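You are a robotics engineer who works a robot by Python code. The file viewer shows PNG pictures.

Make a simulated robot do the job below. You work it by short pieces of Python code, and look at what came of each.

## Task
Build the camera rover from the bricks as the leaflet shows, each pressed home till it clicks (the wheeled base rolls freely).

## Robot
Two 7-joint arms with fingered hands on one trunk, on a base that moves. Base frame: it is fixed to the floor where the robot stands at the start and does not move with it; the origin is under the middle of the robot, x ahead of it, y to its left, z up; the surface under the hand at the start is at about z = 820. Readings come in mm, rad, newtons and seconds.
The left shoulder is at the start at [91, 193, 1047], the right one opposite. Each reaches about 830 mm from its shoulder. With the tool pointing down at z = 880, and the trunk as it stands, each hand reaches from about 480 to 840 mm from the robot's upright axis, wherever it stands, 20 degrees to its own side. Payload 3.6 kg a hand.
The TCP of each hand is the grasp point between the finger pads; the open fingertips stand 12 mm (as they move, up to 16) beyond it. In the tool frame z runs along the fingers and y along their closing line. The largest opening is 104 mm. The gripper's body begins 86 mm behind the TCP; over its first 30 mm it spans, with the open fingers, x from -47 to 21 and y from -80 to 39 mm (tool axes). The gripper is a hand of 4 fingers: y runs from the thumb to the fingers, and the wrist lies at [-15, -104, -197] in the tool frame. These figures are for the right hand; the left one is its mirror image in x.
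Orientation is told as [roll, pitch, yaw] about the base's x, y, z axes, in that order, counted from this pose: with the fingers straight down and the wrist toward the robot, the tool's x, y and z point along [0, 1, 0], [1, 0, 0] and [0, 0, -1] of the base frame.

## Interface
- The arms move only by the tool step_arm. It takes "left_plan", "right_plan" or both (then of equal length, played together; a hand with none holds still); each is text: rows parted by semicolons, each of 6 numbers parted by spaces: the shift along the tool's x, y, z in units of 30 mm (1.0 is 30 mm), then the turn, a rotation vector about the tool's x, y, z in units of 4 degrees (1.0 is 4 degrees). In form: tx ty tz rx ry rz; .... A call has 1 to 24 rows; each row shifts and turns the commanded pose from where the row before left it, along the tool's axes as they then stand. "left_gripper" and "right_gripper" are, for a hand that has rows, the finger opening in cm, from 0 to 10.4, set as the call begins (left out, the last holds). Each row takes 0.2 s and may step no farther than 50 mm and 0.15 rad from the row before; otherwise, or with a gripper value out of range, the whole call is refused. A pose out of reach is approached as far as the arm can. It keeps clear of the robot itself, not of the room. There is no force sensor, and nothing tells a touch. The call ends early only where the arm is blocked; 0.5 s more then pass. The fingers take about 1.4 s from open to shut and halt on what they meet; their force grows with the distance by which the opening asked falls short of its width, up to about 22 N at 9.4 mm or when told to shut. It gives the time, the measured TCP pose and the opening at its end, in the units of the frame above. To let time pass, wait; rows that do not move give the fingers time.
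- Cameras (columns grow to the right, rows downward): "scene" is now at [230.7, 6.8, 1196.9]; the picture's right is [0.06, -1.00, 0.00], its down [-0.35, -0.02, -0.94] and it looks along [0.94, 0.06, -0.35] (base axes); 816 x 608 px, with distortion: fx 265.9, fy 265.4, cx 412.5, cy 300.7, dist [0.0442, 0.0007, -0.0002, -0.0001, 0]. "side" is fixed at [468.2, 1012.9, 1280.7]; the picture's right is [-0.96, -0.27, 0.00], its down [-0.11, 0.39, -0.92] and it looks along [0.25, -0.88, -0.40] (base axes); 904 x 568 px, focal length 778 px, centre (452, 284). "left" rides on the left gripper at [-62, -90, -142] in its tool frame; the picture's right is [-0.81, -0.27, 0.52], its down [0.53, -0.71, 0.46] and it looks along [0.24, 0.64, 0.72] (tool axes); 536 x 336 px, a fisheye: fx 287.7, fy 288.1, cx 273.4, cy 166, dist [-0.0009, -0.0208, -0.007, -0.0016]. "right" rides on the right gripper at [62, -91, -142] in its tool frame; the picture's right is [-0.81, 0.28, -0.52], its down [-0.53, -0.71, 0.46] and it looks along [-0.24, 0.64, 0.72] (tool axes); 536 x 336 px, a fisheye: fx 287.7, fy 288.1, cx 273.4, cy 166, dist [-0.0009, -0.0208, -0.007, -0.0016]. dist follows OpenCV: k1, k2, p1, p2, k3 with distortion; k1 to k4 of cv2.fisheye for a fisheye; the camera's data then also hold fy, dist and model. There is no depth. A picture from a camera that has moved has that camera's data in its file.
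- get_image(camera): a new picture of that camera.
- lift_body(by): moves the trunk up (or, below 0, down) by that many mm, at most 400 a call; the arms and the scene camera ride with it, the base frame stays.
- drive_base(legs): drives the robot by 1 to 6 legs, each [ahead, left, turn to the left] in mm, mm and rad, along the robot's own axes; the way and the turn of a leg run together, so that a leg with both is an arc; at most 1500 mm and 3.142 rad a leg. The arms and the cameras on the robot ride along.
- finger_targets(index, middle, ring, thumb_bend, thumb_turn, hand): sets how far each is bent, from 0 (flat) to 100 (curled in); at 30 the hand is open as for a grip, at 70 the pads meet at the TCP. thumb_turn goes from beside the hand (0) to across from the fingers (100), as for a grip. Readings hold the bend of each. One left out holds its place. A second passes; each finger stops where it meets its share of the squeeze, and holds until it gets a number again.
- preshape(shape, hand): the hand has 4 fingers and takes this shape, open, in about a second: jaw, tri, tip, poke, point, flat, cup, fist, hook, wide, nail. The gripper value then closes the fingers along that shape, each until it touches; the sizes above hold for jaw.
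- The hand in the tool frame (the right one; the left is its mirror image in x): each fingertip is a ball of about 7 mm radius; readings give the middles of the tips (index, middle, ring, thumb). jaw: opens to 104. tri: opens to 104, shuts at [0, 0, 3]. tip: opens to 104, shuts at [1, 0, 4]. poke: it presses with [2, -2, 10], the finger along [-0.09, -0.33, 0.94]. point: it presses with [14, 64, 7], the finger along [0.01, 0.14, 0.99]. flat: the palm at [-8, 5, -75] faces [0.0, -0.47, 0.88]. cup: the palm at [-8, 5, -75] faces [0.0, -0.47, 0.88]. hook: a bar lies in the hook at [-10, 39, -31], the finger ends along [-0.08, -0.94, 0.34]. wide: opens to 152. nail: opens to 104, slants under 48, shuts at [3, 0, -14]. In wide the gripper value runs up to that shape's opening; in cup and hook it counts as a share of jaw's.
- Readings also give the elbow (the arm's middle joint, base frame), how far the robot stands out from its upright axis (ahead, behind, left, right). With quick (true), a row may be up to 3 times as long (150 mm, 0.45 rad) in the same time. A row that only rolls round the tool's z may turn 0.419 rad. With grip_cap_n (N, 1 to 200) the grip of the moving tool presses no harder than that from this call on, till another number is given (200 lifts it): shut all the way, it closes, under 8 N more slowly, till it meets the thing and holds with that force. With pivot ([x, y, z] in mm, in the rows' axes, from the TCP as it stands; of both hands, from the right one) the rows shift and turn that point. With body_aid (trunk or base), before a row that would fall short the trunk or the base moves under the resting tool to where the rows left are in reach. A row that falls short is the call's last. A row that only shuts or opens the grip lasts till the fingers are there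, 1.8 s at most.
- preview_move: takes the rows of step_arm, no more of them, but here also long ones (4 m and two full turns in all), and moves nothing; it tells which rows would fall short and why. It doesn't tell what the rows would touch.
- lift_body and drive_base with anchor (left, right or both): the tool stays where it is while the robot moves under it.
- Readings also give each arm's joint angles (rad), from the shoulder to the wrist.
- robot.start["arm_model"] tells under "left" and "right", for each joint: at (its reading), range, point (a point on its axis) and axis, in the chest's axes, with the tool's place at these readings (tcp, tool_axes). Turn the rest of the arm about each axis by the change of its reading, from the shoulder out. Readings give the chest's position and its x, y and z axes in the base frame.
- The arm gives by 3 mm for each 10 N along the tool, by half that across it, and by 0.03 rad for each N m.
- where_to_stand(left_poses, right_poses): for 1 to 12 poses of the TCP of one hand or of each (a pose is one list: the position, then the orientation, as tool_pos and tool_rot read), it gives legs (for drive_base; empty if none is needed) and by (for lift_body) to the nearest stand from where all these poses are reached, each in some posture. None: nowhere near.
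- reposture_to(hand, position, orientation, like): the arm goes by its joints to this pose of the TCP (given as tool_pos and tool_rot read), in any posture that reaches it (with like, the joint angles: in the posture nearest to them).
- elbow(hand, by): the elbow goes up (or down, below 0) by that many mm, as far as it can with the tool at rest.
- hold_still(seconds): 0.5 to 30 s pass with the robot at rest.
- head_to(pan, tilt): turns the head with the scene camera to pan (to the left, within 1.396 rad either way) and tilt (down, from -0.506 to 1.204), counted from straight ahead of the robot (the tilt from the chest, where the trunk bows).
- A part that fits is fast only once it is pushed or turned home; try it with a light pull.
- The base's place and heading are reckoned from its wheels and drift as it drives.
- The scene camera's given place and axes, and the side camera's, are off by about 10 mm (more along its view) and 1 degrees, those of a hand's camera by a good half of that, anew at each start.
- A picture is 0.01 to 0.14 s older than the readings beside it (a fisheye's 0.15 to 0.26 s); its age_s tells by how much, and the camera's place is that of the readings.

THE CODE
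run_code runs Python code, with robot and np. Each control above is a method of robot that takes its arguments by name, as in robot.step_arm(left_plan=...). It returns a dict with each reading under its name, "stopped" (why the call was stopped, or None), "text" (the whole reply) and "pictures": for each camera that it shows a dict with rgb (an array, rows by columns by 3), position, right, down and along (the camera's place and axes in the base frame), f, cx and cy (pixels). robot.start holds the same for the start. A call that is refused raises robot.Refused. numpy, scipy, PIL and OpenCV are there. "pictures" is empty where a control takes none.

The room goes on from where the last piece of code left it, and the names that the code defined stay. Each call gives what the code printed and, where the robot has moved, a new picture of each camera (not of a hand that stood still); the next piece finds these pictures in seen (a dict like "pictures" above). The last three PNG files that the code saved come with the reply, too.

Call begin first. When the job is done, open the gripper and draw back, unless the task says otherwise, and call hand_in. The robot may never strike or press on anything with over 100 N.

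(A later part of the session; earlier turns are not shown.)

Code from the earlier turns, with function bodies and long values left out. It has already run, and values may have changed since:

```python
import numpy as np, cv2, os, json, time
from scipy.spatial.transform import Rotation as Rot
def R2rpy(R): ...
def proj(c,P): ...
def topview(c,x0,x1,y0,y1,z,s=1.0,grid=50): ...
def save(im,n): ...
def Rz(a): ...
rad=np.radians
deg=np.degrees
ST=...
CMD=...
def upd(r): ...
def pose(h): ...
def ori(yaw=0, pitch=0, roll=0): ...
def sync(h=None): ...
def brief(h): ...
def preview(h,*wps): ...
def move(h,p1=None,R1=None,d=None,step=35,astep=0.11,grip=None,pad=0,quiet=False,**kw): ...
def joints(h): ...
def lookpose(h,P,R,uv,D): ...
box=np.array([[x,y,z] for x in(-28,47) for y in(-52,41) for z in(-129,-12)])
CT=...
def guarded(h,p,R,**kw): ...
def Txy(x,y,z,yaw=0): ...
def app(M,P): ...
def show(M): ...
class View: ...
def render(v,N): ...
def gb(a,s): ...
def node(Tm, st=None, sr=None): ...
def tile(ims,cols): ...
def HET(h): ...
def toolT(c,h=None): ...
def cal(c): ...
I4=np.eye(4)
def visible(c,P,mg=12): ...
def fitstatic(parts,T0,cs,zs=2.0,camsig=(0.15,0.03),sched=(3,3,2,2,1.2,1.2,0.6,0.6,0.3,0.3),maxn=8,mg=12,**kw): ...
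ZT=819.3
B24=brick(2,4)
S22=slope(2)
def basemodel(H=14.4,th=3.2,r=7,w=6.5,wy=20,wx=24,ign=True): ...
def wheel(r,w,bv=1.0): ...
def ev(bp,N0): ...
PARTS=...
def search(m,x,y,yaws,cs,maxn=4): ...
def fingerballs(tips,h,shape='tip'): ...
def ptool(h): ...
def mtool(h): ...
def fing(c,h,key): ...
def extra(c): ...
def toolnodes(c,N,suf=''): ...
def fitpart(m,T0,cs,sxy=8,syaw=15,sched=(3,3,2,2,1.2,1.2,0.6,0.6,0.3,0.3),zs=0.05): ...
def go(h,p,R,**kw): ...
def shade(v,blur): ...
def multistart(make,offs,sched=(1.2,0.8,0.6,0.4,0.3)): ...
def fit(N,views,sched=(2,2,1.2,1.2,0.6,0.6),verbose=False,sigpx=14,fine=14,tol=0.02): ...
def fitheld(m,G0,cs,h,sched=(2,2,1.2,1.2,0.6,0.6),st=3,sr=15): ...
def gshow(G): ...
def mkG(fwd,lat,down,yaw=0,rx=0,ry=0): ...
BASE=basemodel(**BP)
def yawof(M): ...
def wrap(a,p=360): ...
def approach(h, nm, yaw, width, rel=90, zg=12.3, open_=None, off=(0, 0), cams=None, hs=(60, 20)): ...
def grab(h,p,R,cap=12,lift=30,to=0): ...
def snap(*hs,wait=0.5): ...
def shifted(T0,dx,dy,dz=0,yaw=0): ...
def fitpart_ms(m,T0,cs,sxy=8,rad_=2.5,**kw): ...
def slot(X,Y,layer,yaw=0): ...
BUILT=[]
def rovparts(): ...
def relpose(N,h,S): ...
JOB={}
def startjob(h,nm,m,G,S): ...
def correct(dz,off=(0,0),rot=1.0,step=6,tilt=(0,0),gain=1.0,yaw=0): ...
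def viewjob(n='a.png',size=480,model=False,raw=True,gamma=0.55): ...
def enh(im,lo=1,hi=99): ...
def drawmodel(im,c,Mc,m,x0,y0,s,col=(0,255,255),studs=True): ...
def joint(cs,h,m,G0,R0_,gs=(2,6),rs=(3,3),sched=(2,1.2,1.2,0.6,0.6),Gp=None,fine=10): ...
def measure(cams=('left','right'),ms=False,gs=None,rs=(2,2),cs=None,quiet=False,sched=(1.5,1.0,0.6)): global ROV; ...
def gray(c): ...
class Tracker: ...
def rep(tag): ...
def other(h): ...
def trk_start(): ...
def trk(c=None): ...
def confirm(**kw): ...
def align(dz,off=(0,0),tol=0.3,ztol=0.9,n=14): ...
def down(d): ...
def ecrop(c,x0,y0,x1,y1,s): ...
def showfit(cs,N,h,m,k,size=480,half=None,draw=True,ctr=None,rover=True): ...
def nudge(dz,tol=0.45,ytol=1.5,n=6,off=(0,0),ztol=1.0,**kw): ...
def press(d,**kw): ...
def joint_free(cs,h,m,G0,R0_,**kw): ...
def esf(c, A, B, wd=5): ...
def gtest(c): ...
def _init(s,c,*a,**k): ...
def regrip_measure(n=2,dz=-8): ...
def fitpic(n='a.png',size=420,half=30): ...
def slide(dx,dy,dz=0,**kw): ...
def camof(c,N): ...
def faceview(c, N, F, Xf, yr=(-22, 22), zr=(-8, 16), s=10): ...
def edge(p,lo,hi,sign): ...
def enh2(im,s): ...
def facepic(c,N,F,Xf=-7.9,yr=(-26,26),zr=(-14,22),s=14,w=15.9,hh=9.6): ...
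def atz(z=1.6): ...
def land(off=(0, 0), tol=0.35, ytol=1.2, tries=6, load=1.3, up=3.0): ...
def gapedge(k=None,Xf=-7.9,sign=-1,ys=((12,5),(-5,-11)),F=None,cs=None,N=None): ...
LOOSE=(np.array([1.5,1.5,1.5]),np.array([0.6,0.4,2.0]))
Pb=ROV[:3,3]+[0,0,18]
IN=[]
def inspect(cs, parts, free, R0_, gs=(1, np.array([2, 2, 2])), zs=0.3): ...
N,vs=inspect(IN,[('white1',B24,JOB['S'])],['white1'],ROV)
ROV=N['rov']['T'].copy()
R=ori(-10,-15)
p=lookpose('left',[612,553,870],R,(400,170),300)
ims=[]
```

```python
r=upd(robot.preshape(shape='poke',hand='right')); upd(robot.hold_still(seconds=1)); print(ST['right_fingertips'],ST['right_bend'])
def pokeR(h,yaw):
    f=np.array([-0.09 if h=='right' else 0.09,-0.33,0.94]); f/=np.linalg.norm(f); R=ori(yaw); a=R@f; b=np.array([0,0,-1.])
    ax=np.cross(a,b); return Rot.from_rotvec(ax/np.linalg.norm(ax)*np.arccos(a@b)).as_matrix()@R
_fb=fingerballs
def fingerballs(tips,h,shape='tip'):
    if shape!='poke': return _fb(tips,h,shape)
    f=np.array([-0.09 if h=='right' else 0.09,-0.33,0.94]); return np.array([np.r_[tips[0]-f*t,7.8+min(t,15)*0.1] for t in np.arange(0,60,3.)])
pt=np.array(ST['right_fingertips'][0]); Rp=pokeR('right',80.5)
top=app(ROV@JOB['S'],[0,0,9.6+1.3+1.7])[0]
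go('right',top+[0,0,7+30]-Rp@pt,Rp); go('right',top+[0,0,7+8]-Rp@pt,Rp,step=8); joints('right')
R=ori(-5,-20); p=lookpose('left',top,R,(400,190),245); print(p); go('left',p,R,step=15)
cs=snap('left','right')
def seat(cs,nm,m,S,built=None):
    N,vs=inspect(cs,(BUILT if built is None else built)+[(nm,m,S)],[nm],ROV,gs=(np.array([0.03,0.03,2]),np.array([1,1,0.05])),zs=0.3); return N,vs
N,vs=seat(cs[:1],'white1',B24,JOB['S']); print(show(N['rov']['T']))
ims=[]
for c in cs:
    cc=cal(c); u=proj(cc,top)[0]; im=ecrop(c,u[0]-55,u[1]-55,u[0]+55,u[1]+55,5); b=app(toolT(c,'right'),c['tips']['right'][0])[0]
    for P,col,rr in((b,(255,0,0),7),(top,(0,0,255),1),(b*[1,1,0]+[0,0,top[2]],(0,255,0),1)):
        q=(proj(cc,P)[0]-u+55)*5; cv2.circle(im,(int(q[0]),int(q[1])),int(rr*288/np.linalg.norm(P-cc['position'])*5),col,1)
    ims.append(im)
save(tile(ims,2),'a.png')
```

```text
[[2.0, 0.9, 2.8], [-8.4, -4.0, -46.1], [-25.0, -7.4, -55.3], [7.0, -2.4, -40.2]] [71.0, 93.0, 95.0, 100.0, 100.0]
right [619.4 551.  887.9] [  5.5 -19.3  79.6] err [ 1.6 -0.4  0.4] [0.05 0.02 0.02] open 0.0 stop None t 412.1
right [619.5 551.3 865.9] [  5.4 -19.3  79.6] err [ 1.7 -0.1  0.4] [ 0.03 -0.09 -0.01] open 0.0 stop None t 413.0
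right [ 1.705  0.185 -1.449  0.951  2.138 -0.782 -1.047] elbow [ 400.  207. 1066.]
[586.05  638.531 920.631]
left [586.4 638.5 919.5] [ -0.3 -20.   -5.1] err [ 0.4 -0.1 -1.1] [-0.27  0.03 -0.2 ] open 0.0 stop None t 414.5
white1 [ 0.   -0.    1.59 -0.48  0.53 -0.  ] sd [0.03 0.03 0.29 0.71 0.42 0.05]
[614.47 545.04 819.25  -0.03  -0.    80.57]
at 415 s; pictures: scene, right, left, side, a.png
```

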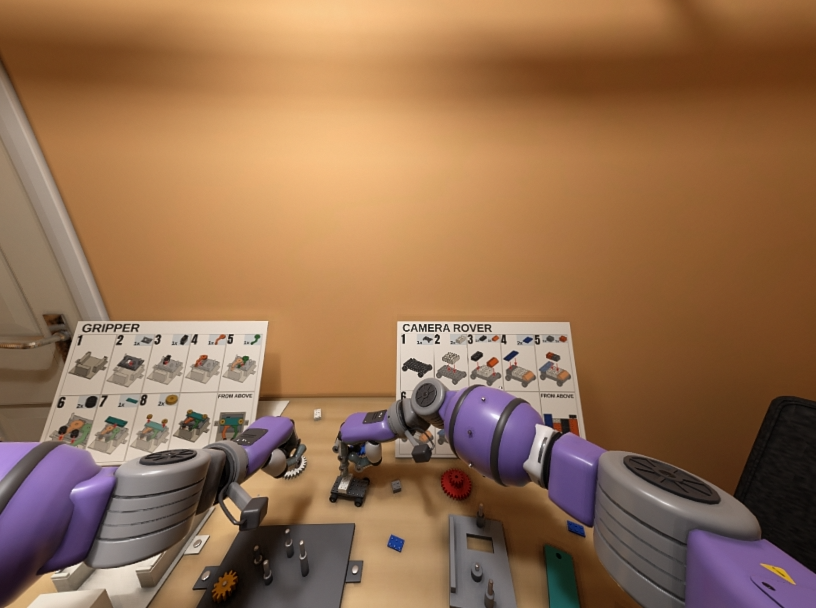

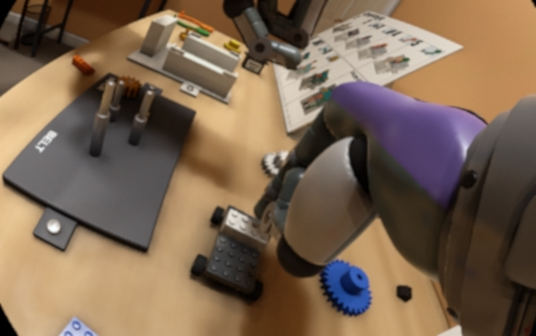

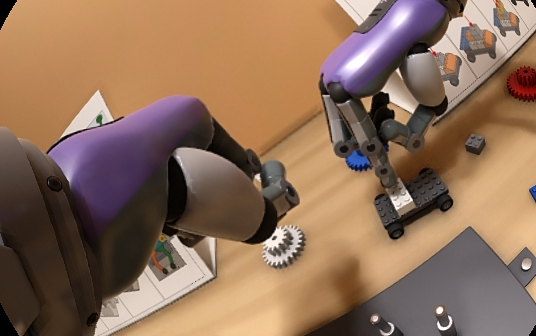

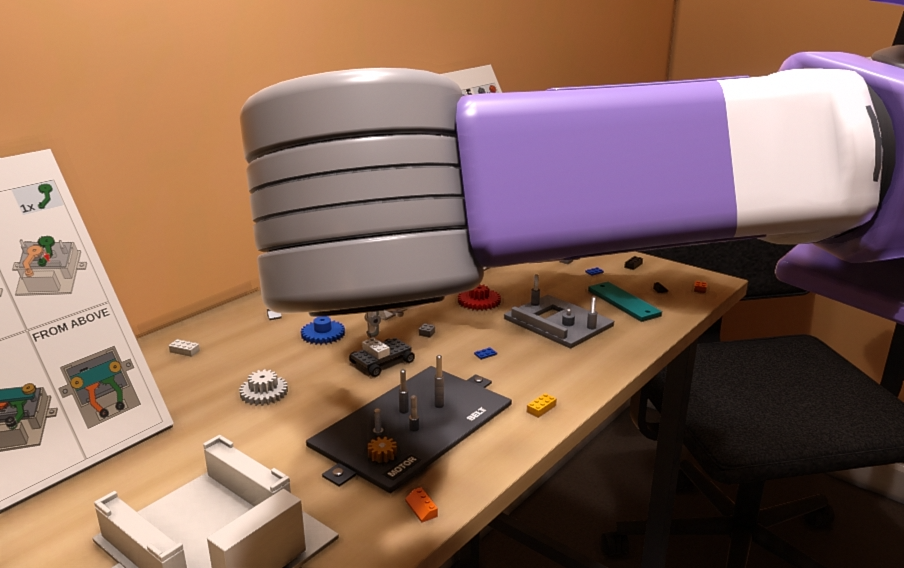

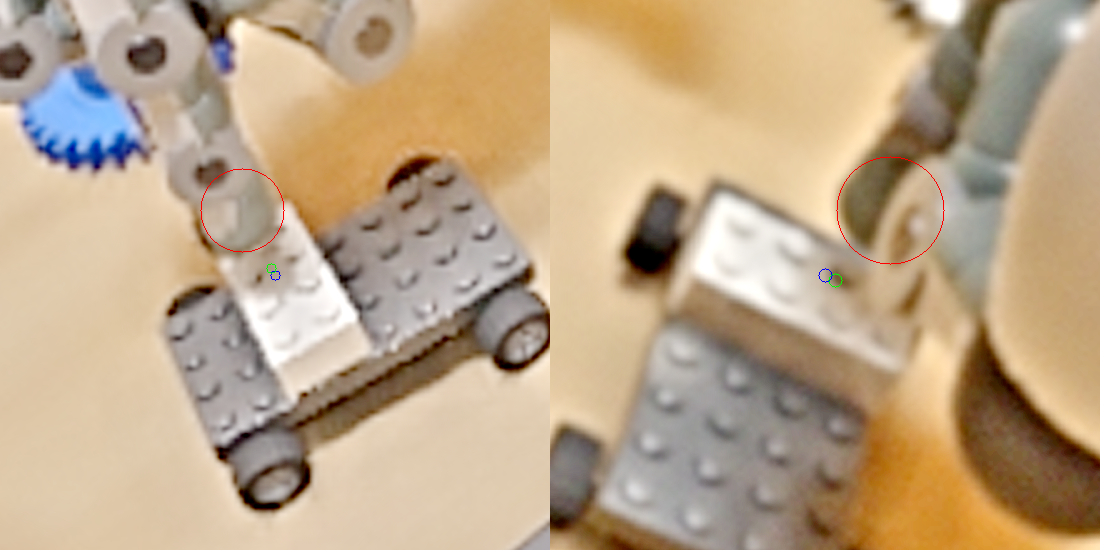

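```python
def pokestep(h,d,nm,m,S,look=True):
    global ROV
    move(h,d=[0,0,-d],step=1.5,quiet=True); cs=snap(other(h)); e=pose(h)[0]-CMD[h][0]
    print('give',e.round(1),'z',pose(h)[0][2].round(1),'tip',ST[h+'_fingertips'][0],end=' | ')
    if look:
        N,vs=seat(cs,nm,m,S); r_=show(N['rov']['T']); ROV=Txy(r_[0],r_[1],ZT,r_[5]); print('      rov',r_)
    c=cs[0]; u=proj(cal(c),app(ROV@S,[0,0,8]))[0]; return ecrop(c,u[0]-50,u[1]-55,u[0]+50,u[1]+45,4)
move('right',d=[-1.5,-1.2,-4],quiet=True); ims=[]
for d in(4,3,3,3): ims.append(pokestep('right',d,'white1',B24,JOB['S']))
save(tile(ims,4),'a.png')
```

```text
give [0.6 0.5 0.2] z 857.7 tip [2.0, 0.9, 2.8] | white1 [ 0.   -0.    1.52 -0.39  0.36 -0.  ] sd [0.03 0.03 0.33 0.8  0.46 0.05]
      rov [614.04 546.05 819.11  -0.02   0.    80.46]
give [1.1 1.1 3.2] z 857.7 tip [2.0, 0.9, 2.8] | white1 [ 0.   -0.    1.56 -0.28  0.43 -0.  ] sd [0.03 0.03 0.32 0.77 0.44 0.05]
      rov [614.04 546.29 819.11  -0.02  -0.    80.5 ]
give [2.  1.6 5.2] z 856.7 tip [2.0, 0.9, 2.8] | white1 [ 0.   -0.    1.52 -0.45  0.77 -0.01] sd [0.03 0.03 0.32 0.79 0.45 0.05]
      rov [614.75 546.71 819.24  -0.02   0.    80.43]
give [1.9 1.9 7.5] z 856.0 tip [1.7, 1.0, 2.0] | white1 [ 0.01 -0.    1.45 -0.03  1.95 -0.  ] sd [0.03 0.03 0.31 0.75 0.45 0.05]
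      rov [614.91 547.65 819.23  -0.02   0.    80.52]
at 422 s; pictures: scene, right, side, a.png
```

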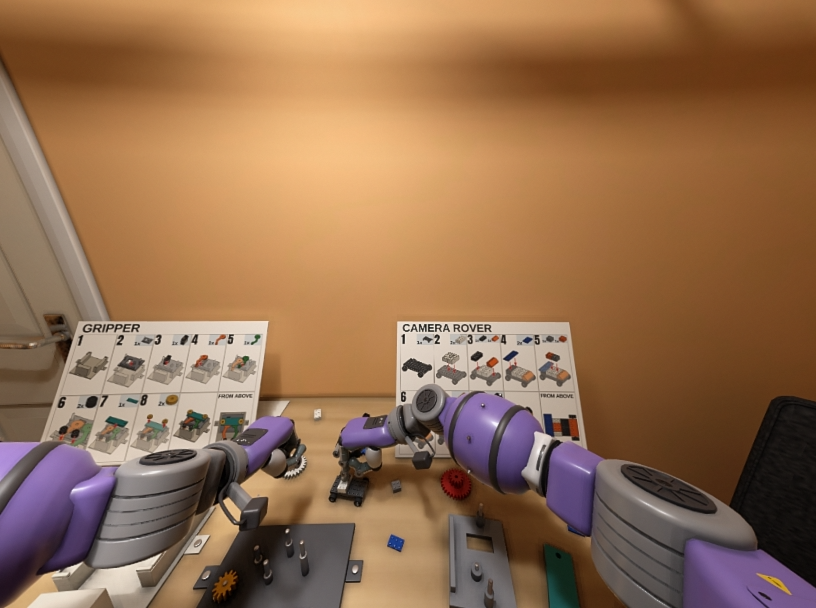

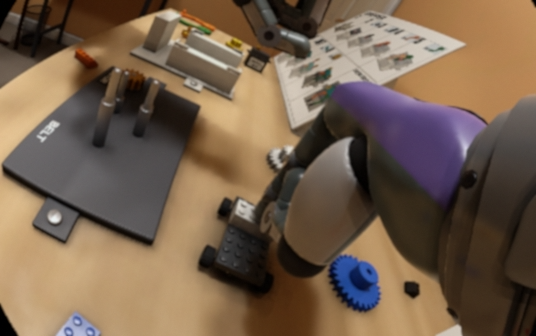

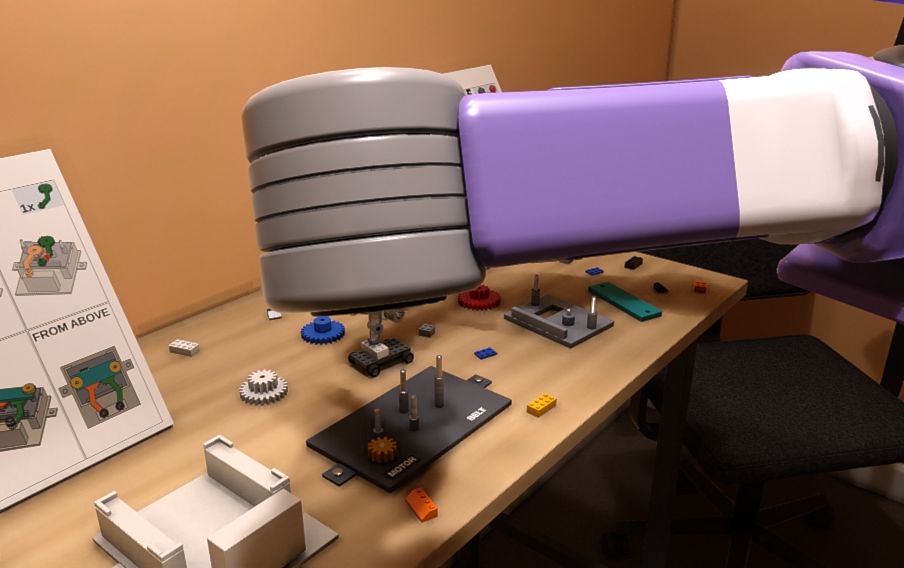

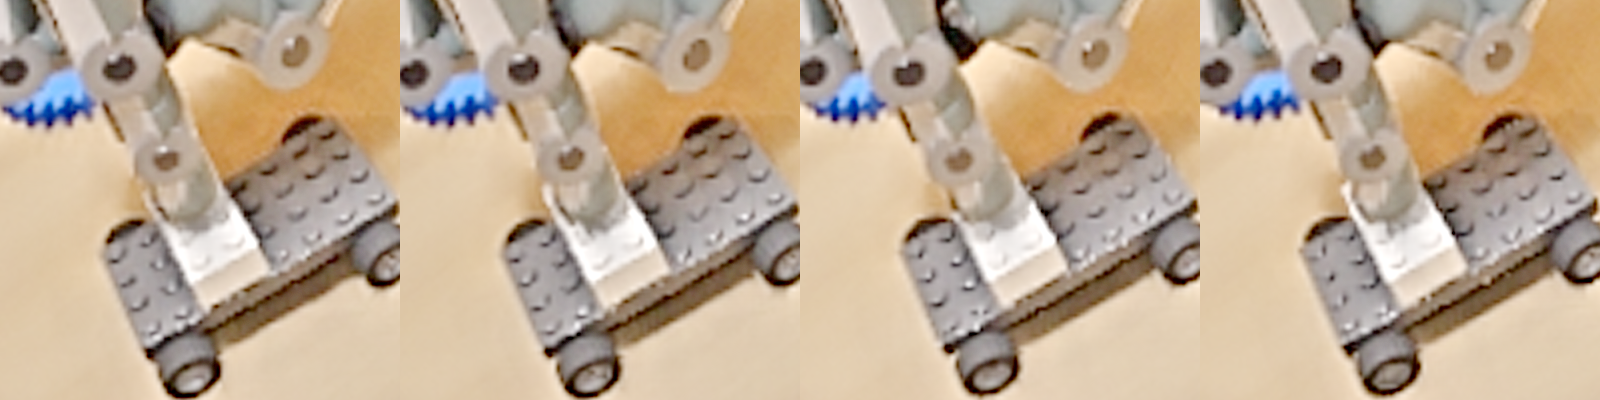

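```python
ims=[]
for d in(2.5,2.5,2.5): ims.append(pokestep('right',d,'white1',B24,JOB['S']))
save(tile(ims,4),'a.png')
```

```text
give [2.  2.1 8.8] z 854.8 tip [2.8, 4.2, 4.5] | white1 [ 0.01 -0.    1.02  0.01  4.83 -0.  ] sd [0.03 0.03 0.3  0.73 0.46 0.05]
      rov [615.12 549.6  819.25  -0.02   0.01  80.48]
give [ 1.6  3.2 11.1] z 854.6 tip [0.9, 5.5, 3.8] | white1 [ 0.02 -0.    0.76  0.05  4.42  0.  ] sd [0.03 0.03 0.28 0.71 0.44 0.05]
      rov [614.71 551.7  819.19  -0.02   0.01  80.63]
give [ 1.9  3.4 13.8] z 854.8 tip [2.7, -0.8, 2.0] | white1 [ 0.01 -0.    0.55  0.53  4.44  0.03] sd [0.03 0.03 0.29 0.7  0.46 0.05]
      rov [614.09 547.36 819.17  -0.02   0.    80.69]
at 429 s; pictures: scene, side, a.png
```

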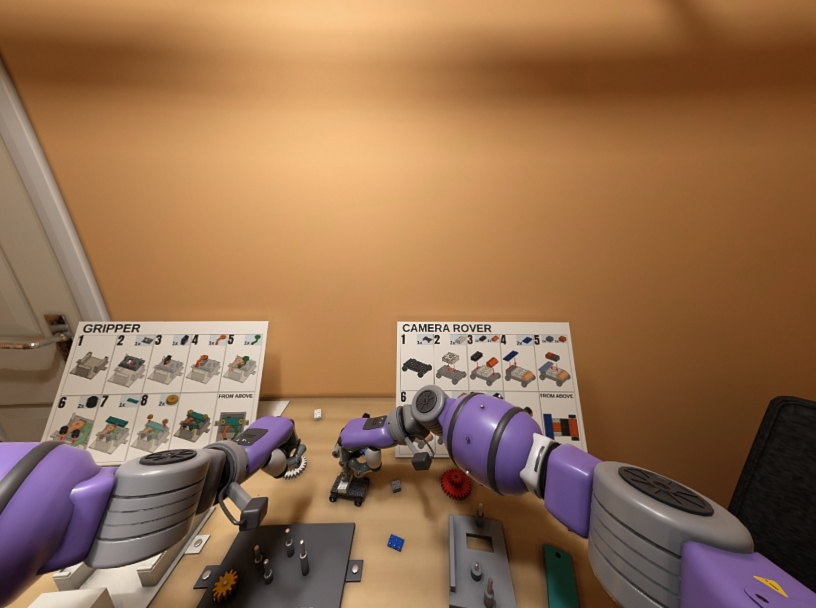

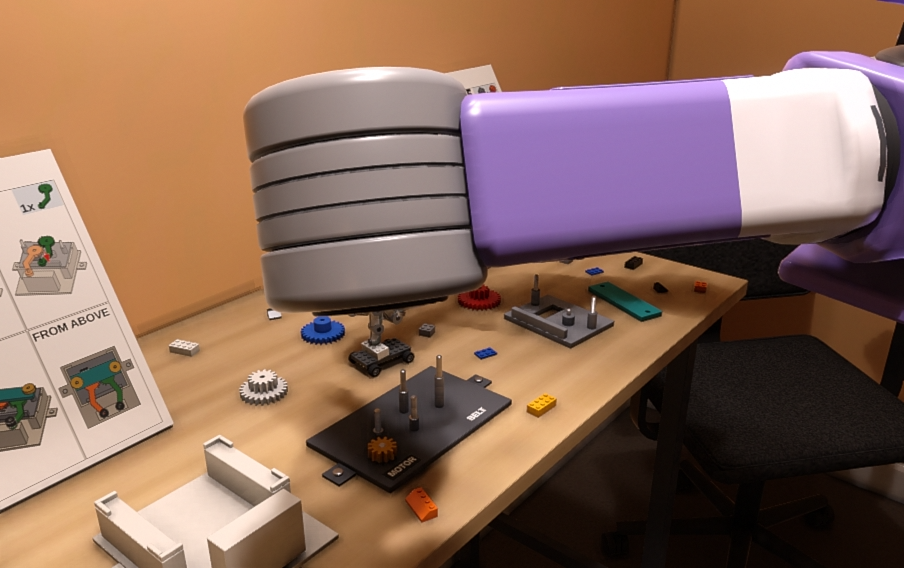

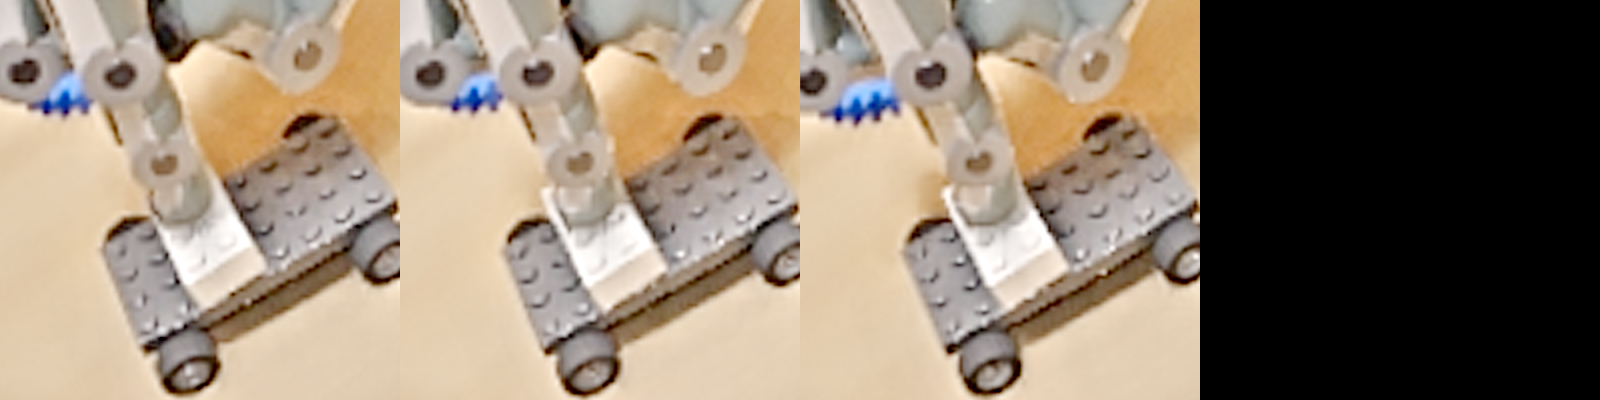

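```python
move('right',d=[0,0,14],step=2,quiet=True); move('right',d=[0,0,8],step=4,quiet=True)
cs=snap('left'); N,vs=seat(cs,'white1',B24,JOB['S']); r_=show(N['rov']['T']); ROV=Txy(r_[0],r_[1],ZT,r_[5]); print(r_,ST['right_fingertips'][0]); brief('right')
pt=np.array([2.0,1.5,3.0]); e=np.array([1.2,0,0.3])
top=app(ROV@JOB['S'],[-6,0,9.6+1.0+1.7])[0]
move('right',top+[0,0,7+4]-Rp@pt-e,Rp,step=6,quiet=True); ims=[]
for d in(7,4,3,2.5): ims.append(pokestep('right',d,'white1',B24,JOB['S']))
save(tile(ims,4),'a.png')
```

```text
white1 [ 0.01 -0.    0.57  0.65  4.88  0.03] sd [0.03 0.03 0.23 0.56 0.43 0.05]
[615.07 548.74 819.24  -0.02   0.    80.45] [2.1, 0.0, 3.5]
right [617.  551.8 863.9] [  5.6 -19.3  79.6] err [0.7 1.6 0.9] [0.06 0.07 0.04] open 0.0 stop None t 432.2
give [1.1 1.1 3. ] z 856.8 tip [2.1, 0.0, 3.5] | white1 [ 0.02 -0.    0.81  0.11  4.81  0.  ] sd [0.03 0.03 0.17 0.43 0.44 0.05]
      rov [615.06 549.27 819.23  -0.02   0.01  80.41]
give [2.5 0.6 5.5] z 855.3 tip [1.4, 0.3, 2.8] | white1 [ 0.02 -0.    0.87 -0.02  4.74 -0.  ] sd [0.03 0.03 0.18 0.46 0.46 0.05]
      rov [614.78 550.27 819.25  -0.02   0.    80.47]
give [0.5 3.1 8. ] z 854.8 tip [1.9, 2.6, 4.0] | white1 [0.01 0.   0.76 0.41 4.07 0.02] sd [0.03 0.03 0.2  0.48 0.45 0.05]
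      rov [615.13 553.23 819.27  -0.02   0.01  80.4 ]
give [-0.1  1.8  8.2] z 852.5 tip [2.3, 4.6, 4.0] | white1 [ 0.   -0.    0.45  0.47  0.15 -0.  ] sd [0.03 0.03 0.2  0.51 0.45 0.05]
      rov [616.94 555.43 819.34  -0.02  -0.    80.41]
at 440 s; pictures: scene, right, side, a.png
```

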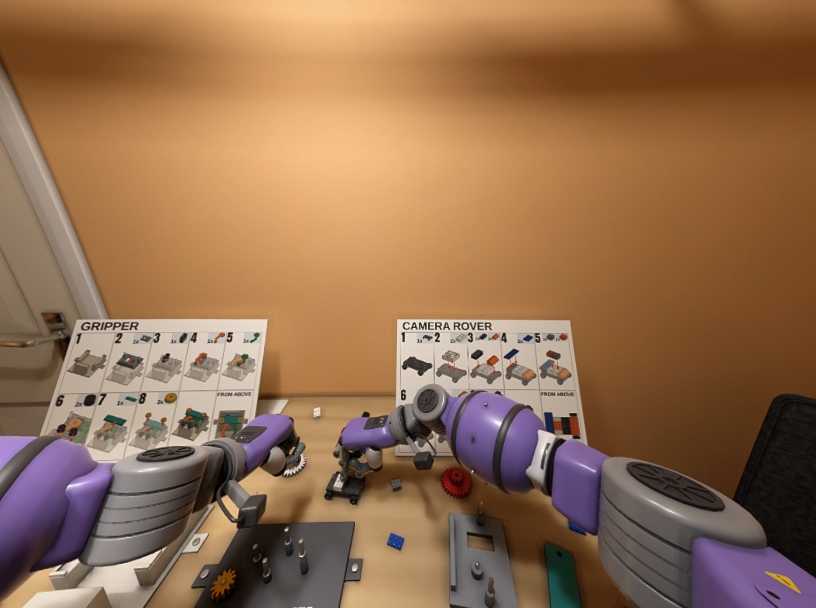

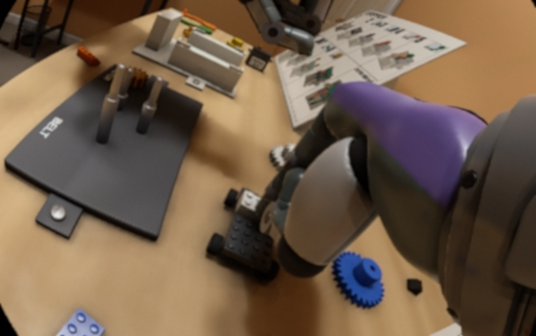

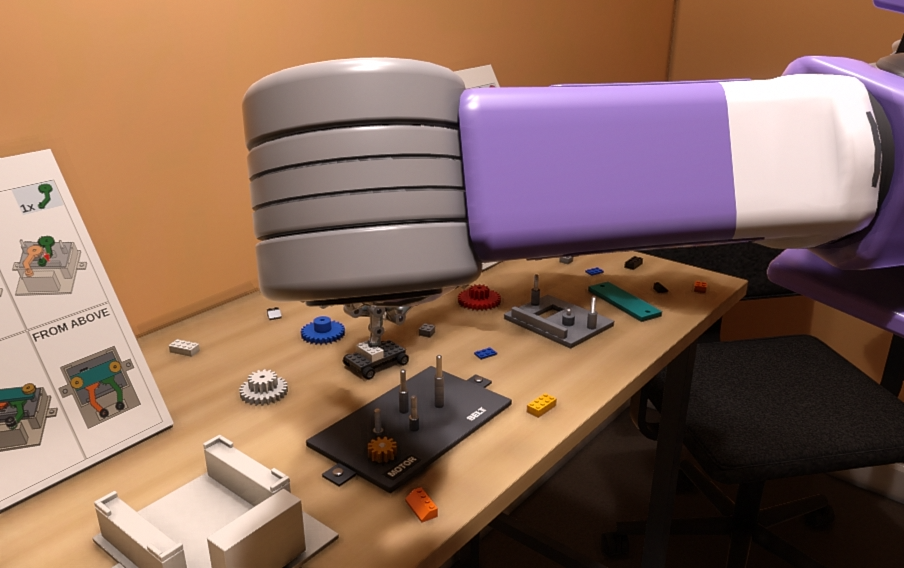

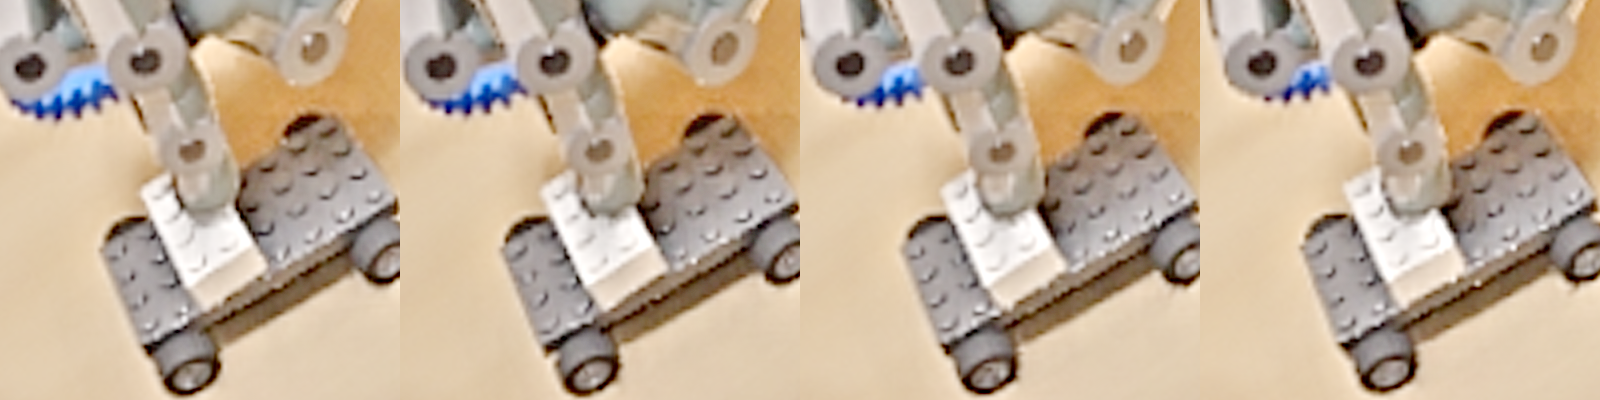

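```python
move('right',d=[0,0,8],step=2,quiet=True); move('right',d=[0,0,8],step=4,quiet=True)
cs=snap('left'); N,vs=seat(cs,'white1',B24,JOB['S']); r_=show(N['rov']['T']); ROV=Txy(r_[0],r_[1],ZT,r_[5]); print(r_,ST['right_fingertips'][0]); brief('right')
top=app(ROV@JOB['S'],[-2.5,0,9.6+1.7])[0]
move('right',top+[0,0,7+4]-Rp@pt-e,Rp,step=6,quiet=True); ims=[]
for d in(7,6,4): ims.append(pokestep('right',d,'white1',B24,JOB['S']))
move('right',d=[0,0,13],step=2,quiet=True); move('right',d=[0,0,40],step=10,quiet=True)
go('right',[560,380,960],ori(50,-20),quiet=True)
def lookaround(views_=((5,0,215,(365,165)),(20,-25,230,(365,190)),(-35,-25,230,(365,190))),zc=18,h='left'):
    Pb=ROV[:3,3]+[0,0,zc]; out=[]
    for yaw,pitch,D,uv_ in views_:
        R=ori(yaw,pitch); p=lookpose(h,Pb,R,uv_,D); zmin=(p+box@R.T)[:,2].min()
        if zmin<892: p[2]+=892-zmin
        if guarded(h,p,R,quiet=True): out.append(snap(h)[0])
    return out
IN=lookaround()
N,vs=inspect(IN,[('white1',B24,JOB['S'])],['white1'],ROV); r_=show(N['rov']['T']); ROV=Txy(r_[0],r_[1],ZT,r_[5]); print(r_)
save(tile([ecrop(v.c,v.roi[0],v.roi[1],v.roi[2],v.roi[3],5) for v in vs],3),'a.png')
```

```text
white1 [ 0.   -0.    0.31  0.78  0.43  0.01] sd [0.03 0.03 0.15 0.38 0.41 0.05]
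[615.68 552.61 819.27  -0.02  -0.    79.41] [1.1, 0.2, 2.9]
right [618.6 549.  861.5] [  5.6 -19.3  79.6] err [2.6 1.  1.2] [0.06 0.07 0.04] open 0.0 stop None t 442.8
give [-0.7 -0.2  1.8] z 854.6 tip [2.3, 1.1, 3.1] | white1 [ 0.   -0.   -0.27  1.57  0.31 -0.  ] sd [0.03 0.03 0.25 0.62 0.42 0.05]
      rov [616.1  553.79 819.22  -0.02   0.    79.32]
give [0.3 0.8 7.9] z 854.7 tip [1.6, 3.5, 4.2] | white1 [ 0.   -0.   -0.11  1.1   0.44 -0.  ] sd [0.03 0.03 0.28 0.7  0.43 0.05]
      rov [616.56 556.53 819.22  -0.02  -0.    79.33]
give [ 2.   0.9 10.2] z 853.0 tip [2.6, -1.1, 2.9] | white1 [ 0.    0.   -0.02  0.62  0.16 -0.  ] sd [0.03 0.03 0.23 0.58 0.44 0.05]
      rov [615.37 553.97 819.28  -0.02  -0.    79.26]
white1 [ 0.01  0.01  0.35  0.28 -0.77  0.05] sd [0.07 0.08 0.08 0.17 0.32 0.15]
[616.69 554.23 818.88  -0.07  -0.01  79.52]
at 461 s; pictures: scene, right, left, side, a.png
```

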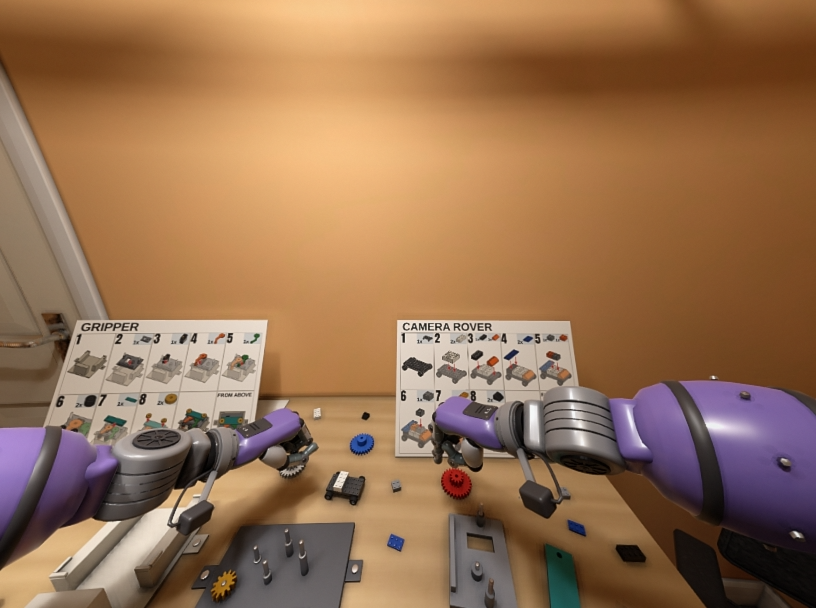

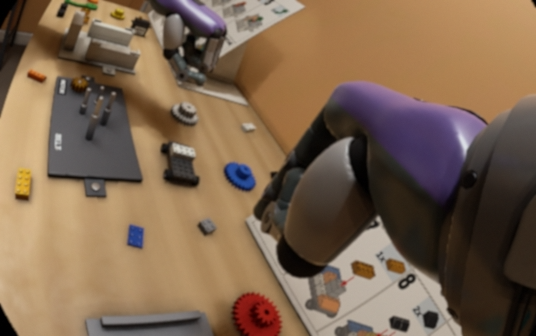

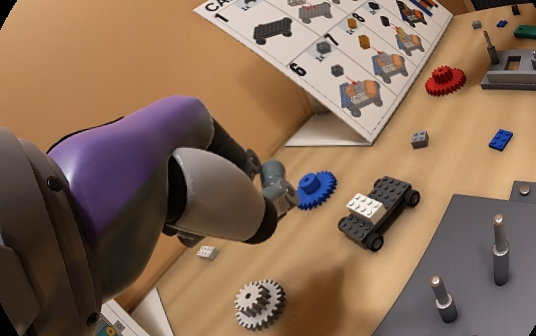

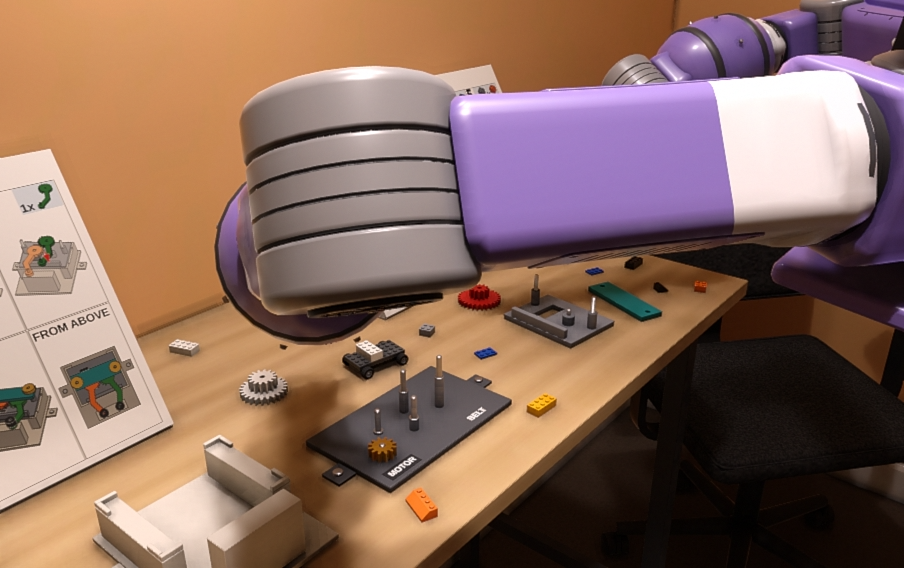

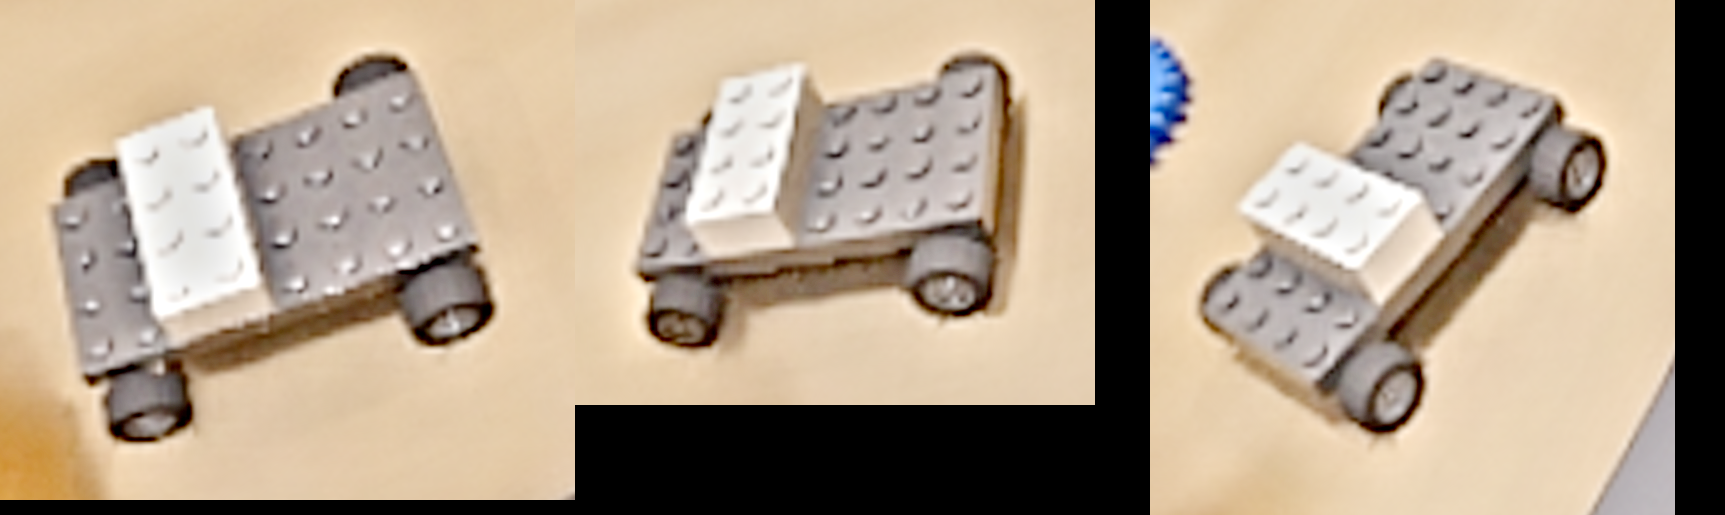

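```python
BUILT.append(('white1',B24,JOB['S']))
def setrov(N):
    global ROV
    r_=show(N['rov']['T']); ROV=Txy(r_[0],r_[1],ZT,r_[5]); return r_
def drive(du,dv):
    r=upd(robot.drive_base(legs=[[du,dv,0]])); print('drive',r['stopped'],r['robot x, y, heading']); sync(); return r
def relocate(h='left',cs=None):
    global ROV
    cs=cs or snap(h); N,vs,cost=fitpart(rovparts(),ROV,cs,sxy=12,sched=(5,4,4,3,3,2,2,1.2,1.2,0.6)); d=N['o']['T'][:3,3]-ROV[:3,3]; d[2]=0
    print('shift',d.round(1),'yaw',round(yawof(N['o']['T'])-yawof(ROV),2),'cost',round(cost,2)); ROV=N['o']['T'].copy()
    for k in PARTS: PARTS[k][1][:3,3]+=d
    for k in CT: CT[k]=CT[k]+d
for k in CT: CT[k]=CT[k]+[2.5,0,0]
go('left',[540,620,970],ori(0,-10),quiet=True); go('right',[490,300,1000],ori(40,-20),quiet=True)
drive(65,0); relocate()
r=upd(robot.preshape(shape='tip',hand='left'))
go('left',[740,690,950],ori(10),grip=44); joints('left')
c=snap('left')[0]; save(topview(cal(c),680,920,560,860,828,3,50),'a.png')
```

```text
drive None [264.8, 356.2, -0.41]
shift [0.6 0.6 0. ] yaw -0.2 cost 0.86
left [738.2 688.8 950.9] [ 0.2 -0.1 10. ] err [-1.8 -1.2  0.9] [ 0.18 -0.03  0.03] open 44.0 stop None t 470.1
left [ 2.339  0.826 -2.073  1.571  1.164 -0.916  1.127] elbow [ 395.  831. 1224.]
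at 471 s; pictures: scene, right, left, side, a.png
```

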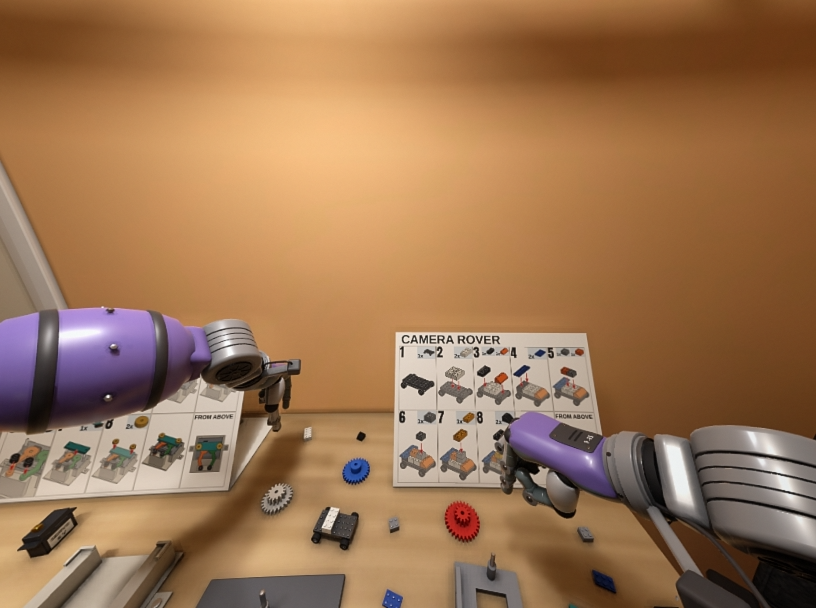

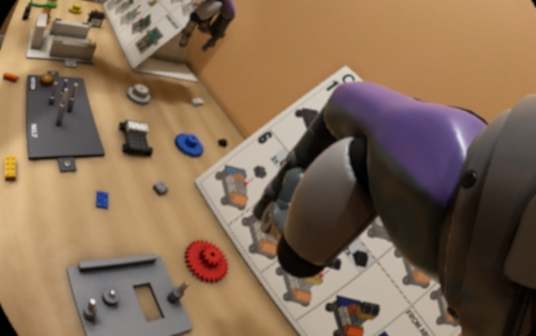

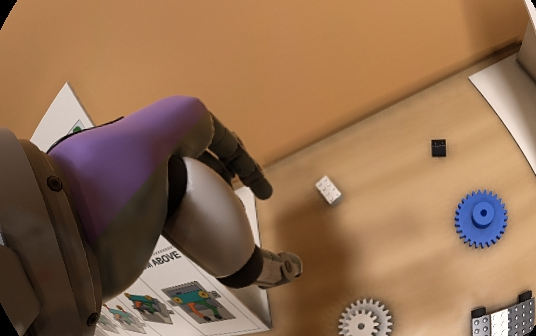

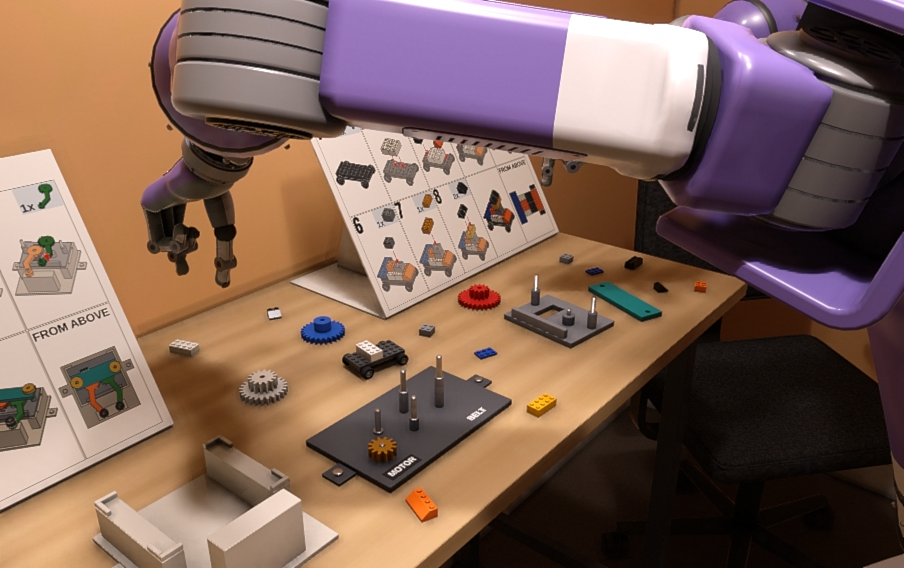

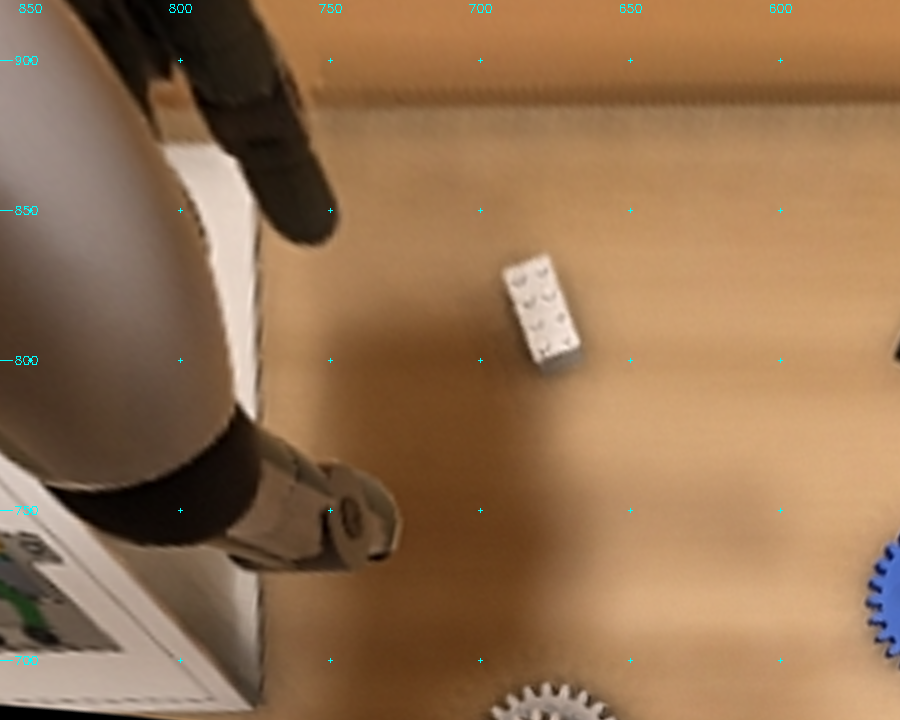

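```python
N,vs,cost=fitpart_ms(B24,Txy(815,680,ZT,110),[c]); print(show(N['o']['T']),cost); PARTS['white2']=(B24,N['o']['T'].copy())
N,vs,cost=fitpart_ms(S22,PARTS['slope2'][1],[c]); print(show(N['o']['T']),cost); PARTS['slope2']=(S22,N['o']['T'].copy())
ims,(p,R)=approach('left','white2',20,32,zg=12.0,hs=(60,35)); print(p,deg(R2rpy(R))); joints('left'); print(preview('left',(p,R))[:80])
save(tile(ims,4),'a.png')
```

```text
[816.71 679.32 819.3   -0.     0.   109.81] 0.751571536064148
[808.52 550.36 819.32   0.    -0.   153.26] 0.8178828954696655
  seen [816.14 678.71 819.3   -0.    -0.   109.83] cost 0.53 err [-2.8 -0.6  3.4]
  seen [816.14 679.54 819.3   -0.    -0.   109.81] cost 0.43 err [-2.7 -0.6  2.9]
[818.893 679.718 828.183] [ 0.     0.    19.809]
left [ 2.082  0.497 -2.073  1.009  1.225 -0.794  1.162] elbow [ 457.  750. 1165.]
every row is in reach
left fingertips at the last pose, as now bent (base frame)
at 474 s; pictures: scene, left, side, a.png
```

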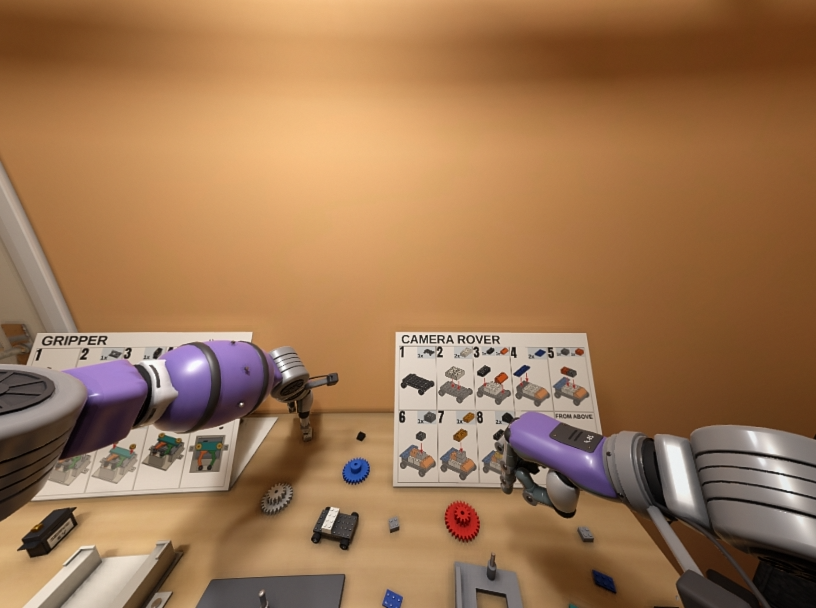

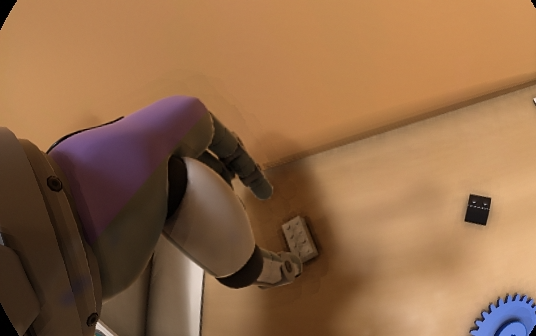

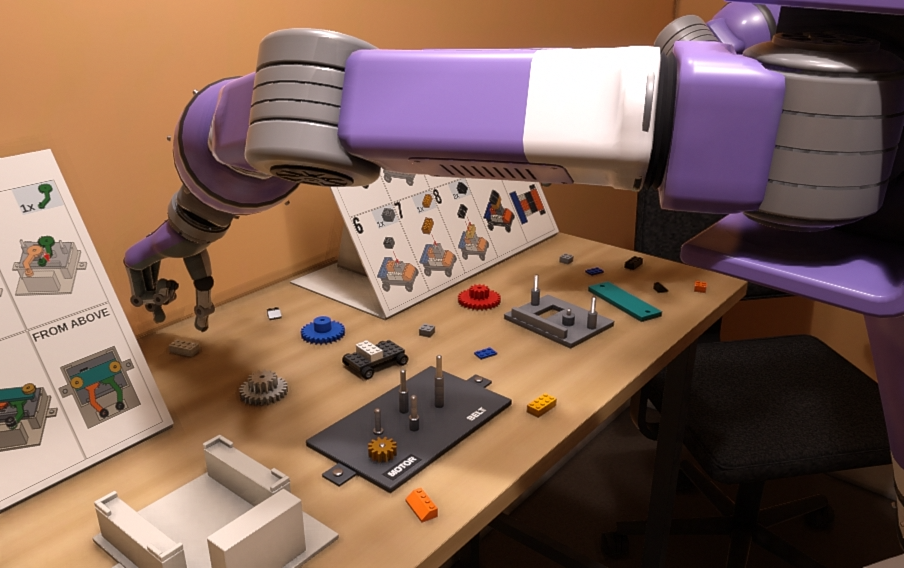

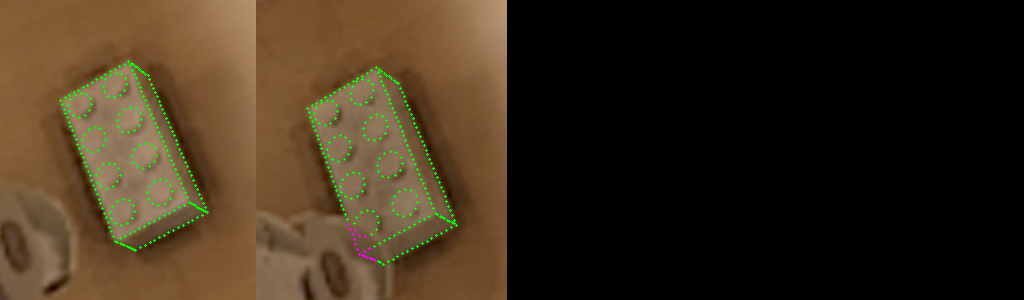

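```python
move('left',d=[-12,0,0]); move('left',d=[0,0,5]); move('left',d=[0,0,-5]); move('left',d=[6,0,0]); c1=snap('left')[0]; move('left',d=[6,0,0]); c2=snap('left')[0]
print(c2['tips']['left'])
save(topview(cal(c2),840,930,500,700,ZT,4,20),'a.png')
```

```text
left [804.9 679.6 863.6] [-0.3 -0.2 19.9] err [-2.   0.2  0.7] [-0.19 -0.31  0.05] open 44.0 stop None t 474.6
left [805.7 678.9 868.8] [-0.3 -0.2 19.9] err [-1.3 -0.4  0.9] [-0.19 -0.31  0.05] open 44.0 stop None t 475.1
left [805.5 678.6 863.8] [-0.2 -0.1 19.8] err [-1.4 -0.7  0.9] [-0.14 -0.11 -0.07] open 44.0 stop None t 475.6
left [811.5 679.9 863.2] [-0.2 -0.1 19.8] err [-1.4  0.6  0.3] [-0.14 -0.11 -0.07] open 44.0 stop None t 476.2
left [817.2 679.4 861.3] [-0.2 -0.1 19.8] err [-1.7  0.  -1.6] [-0.14 -0.11 -0.07] open 44.0 stop None t 477.5
[[  0.   29.    3.9]
 [  9.2  -4.6 -46.7]
 [ 24.8  -7.4 -54.8]
 [  0.6 -30.2   2.8]]
at 478 s; pictures: scene, side, a.png
```

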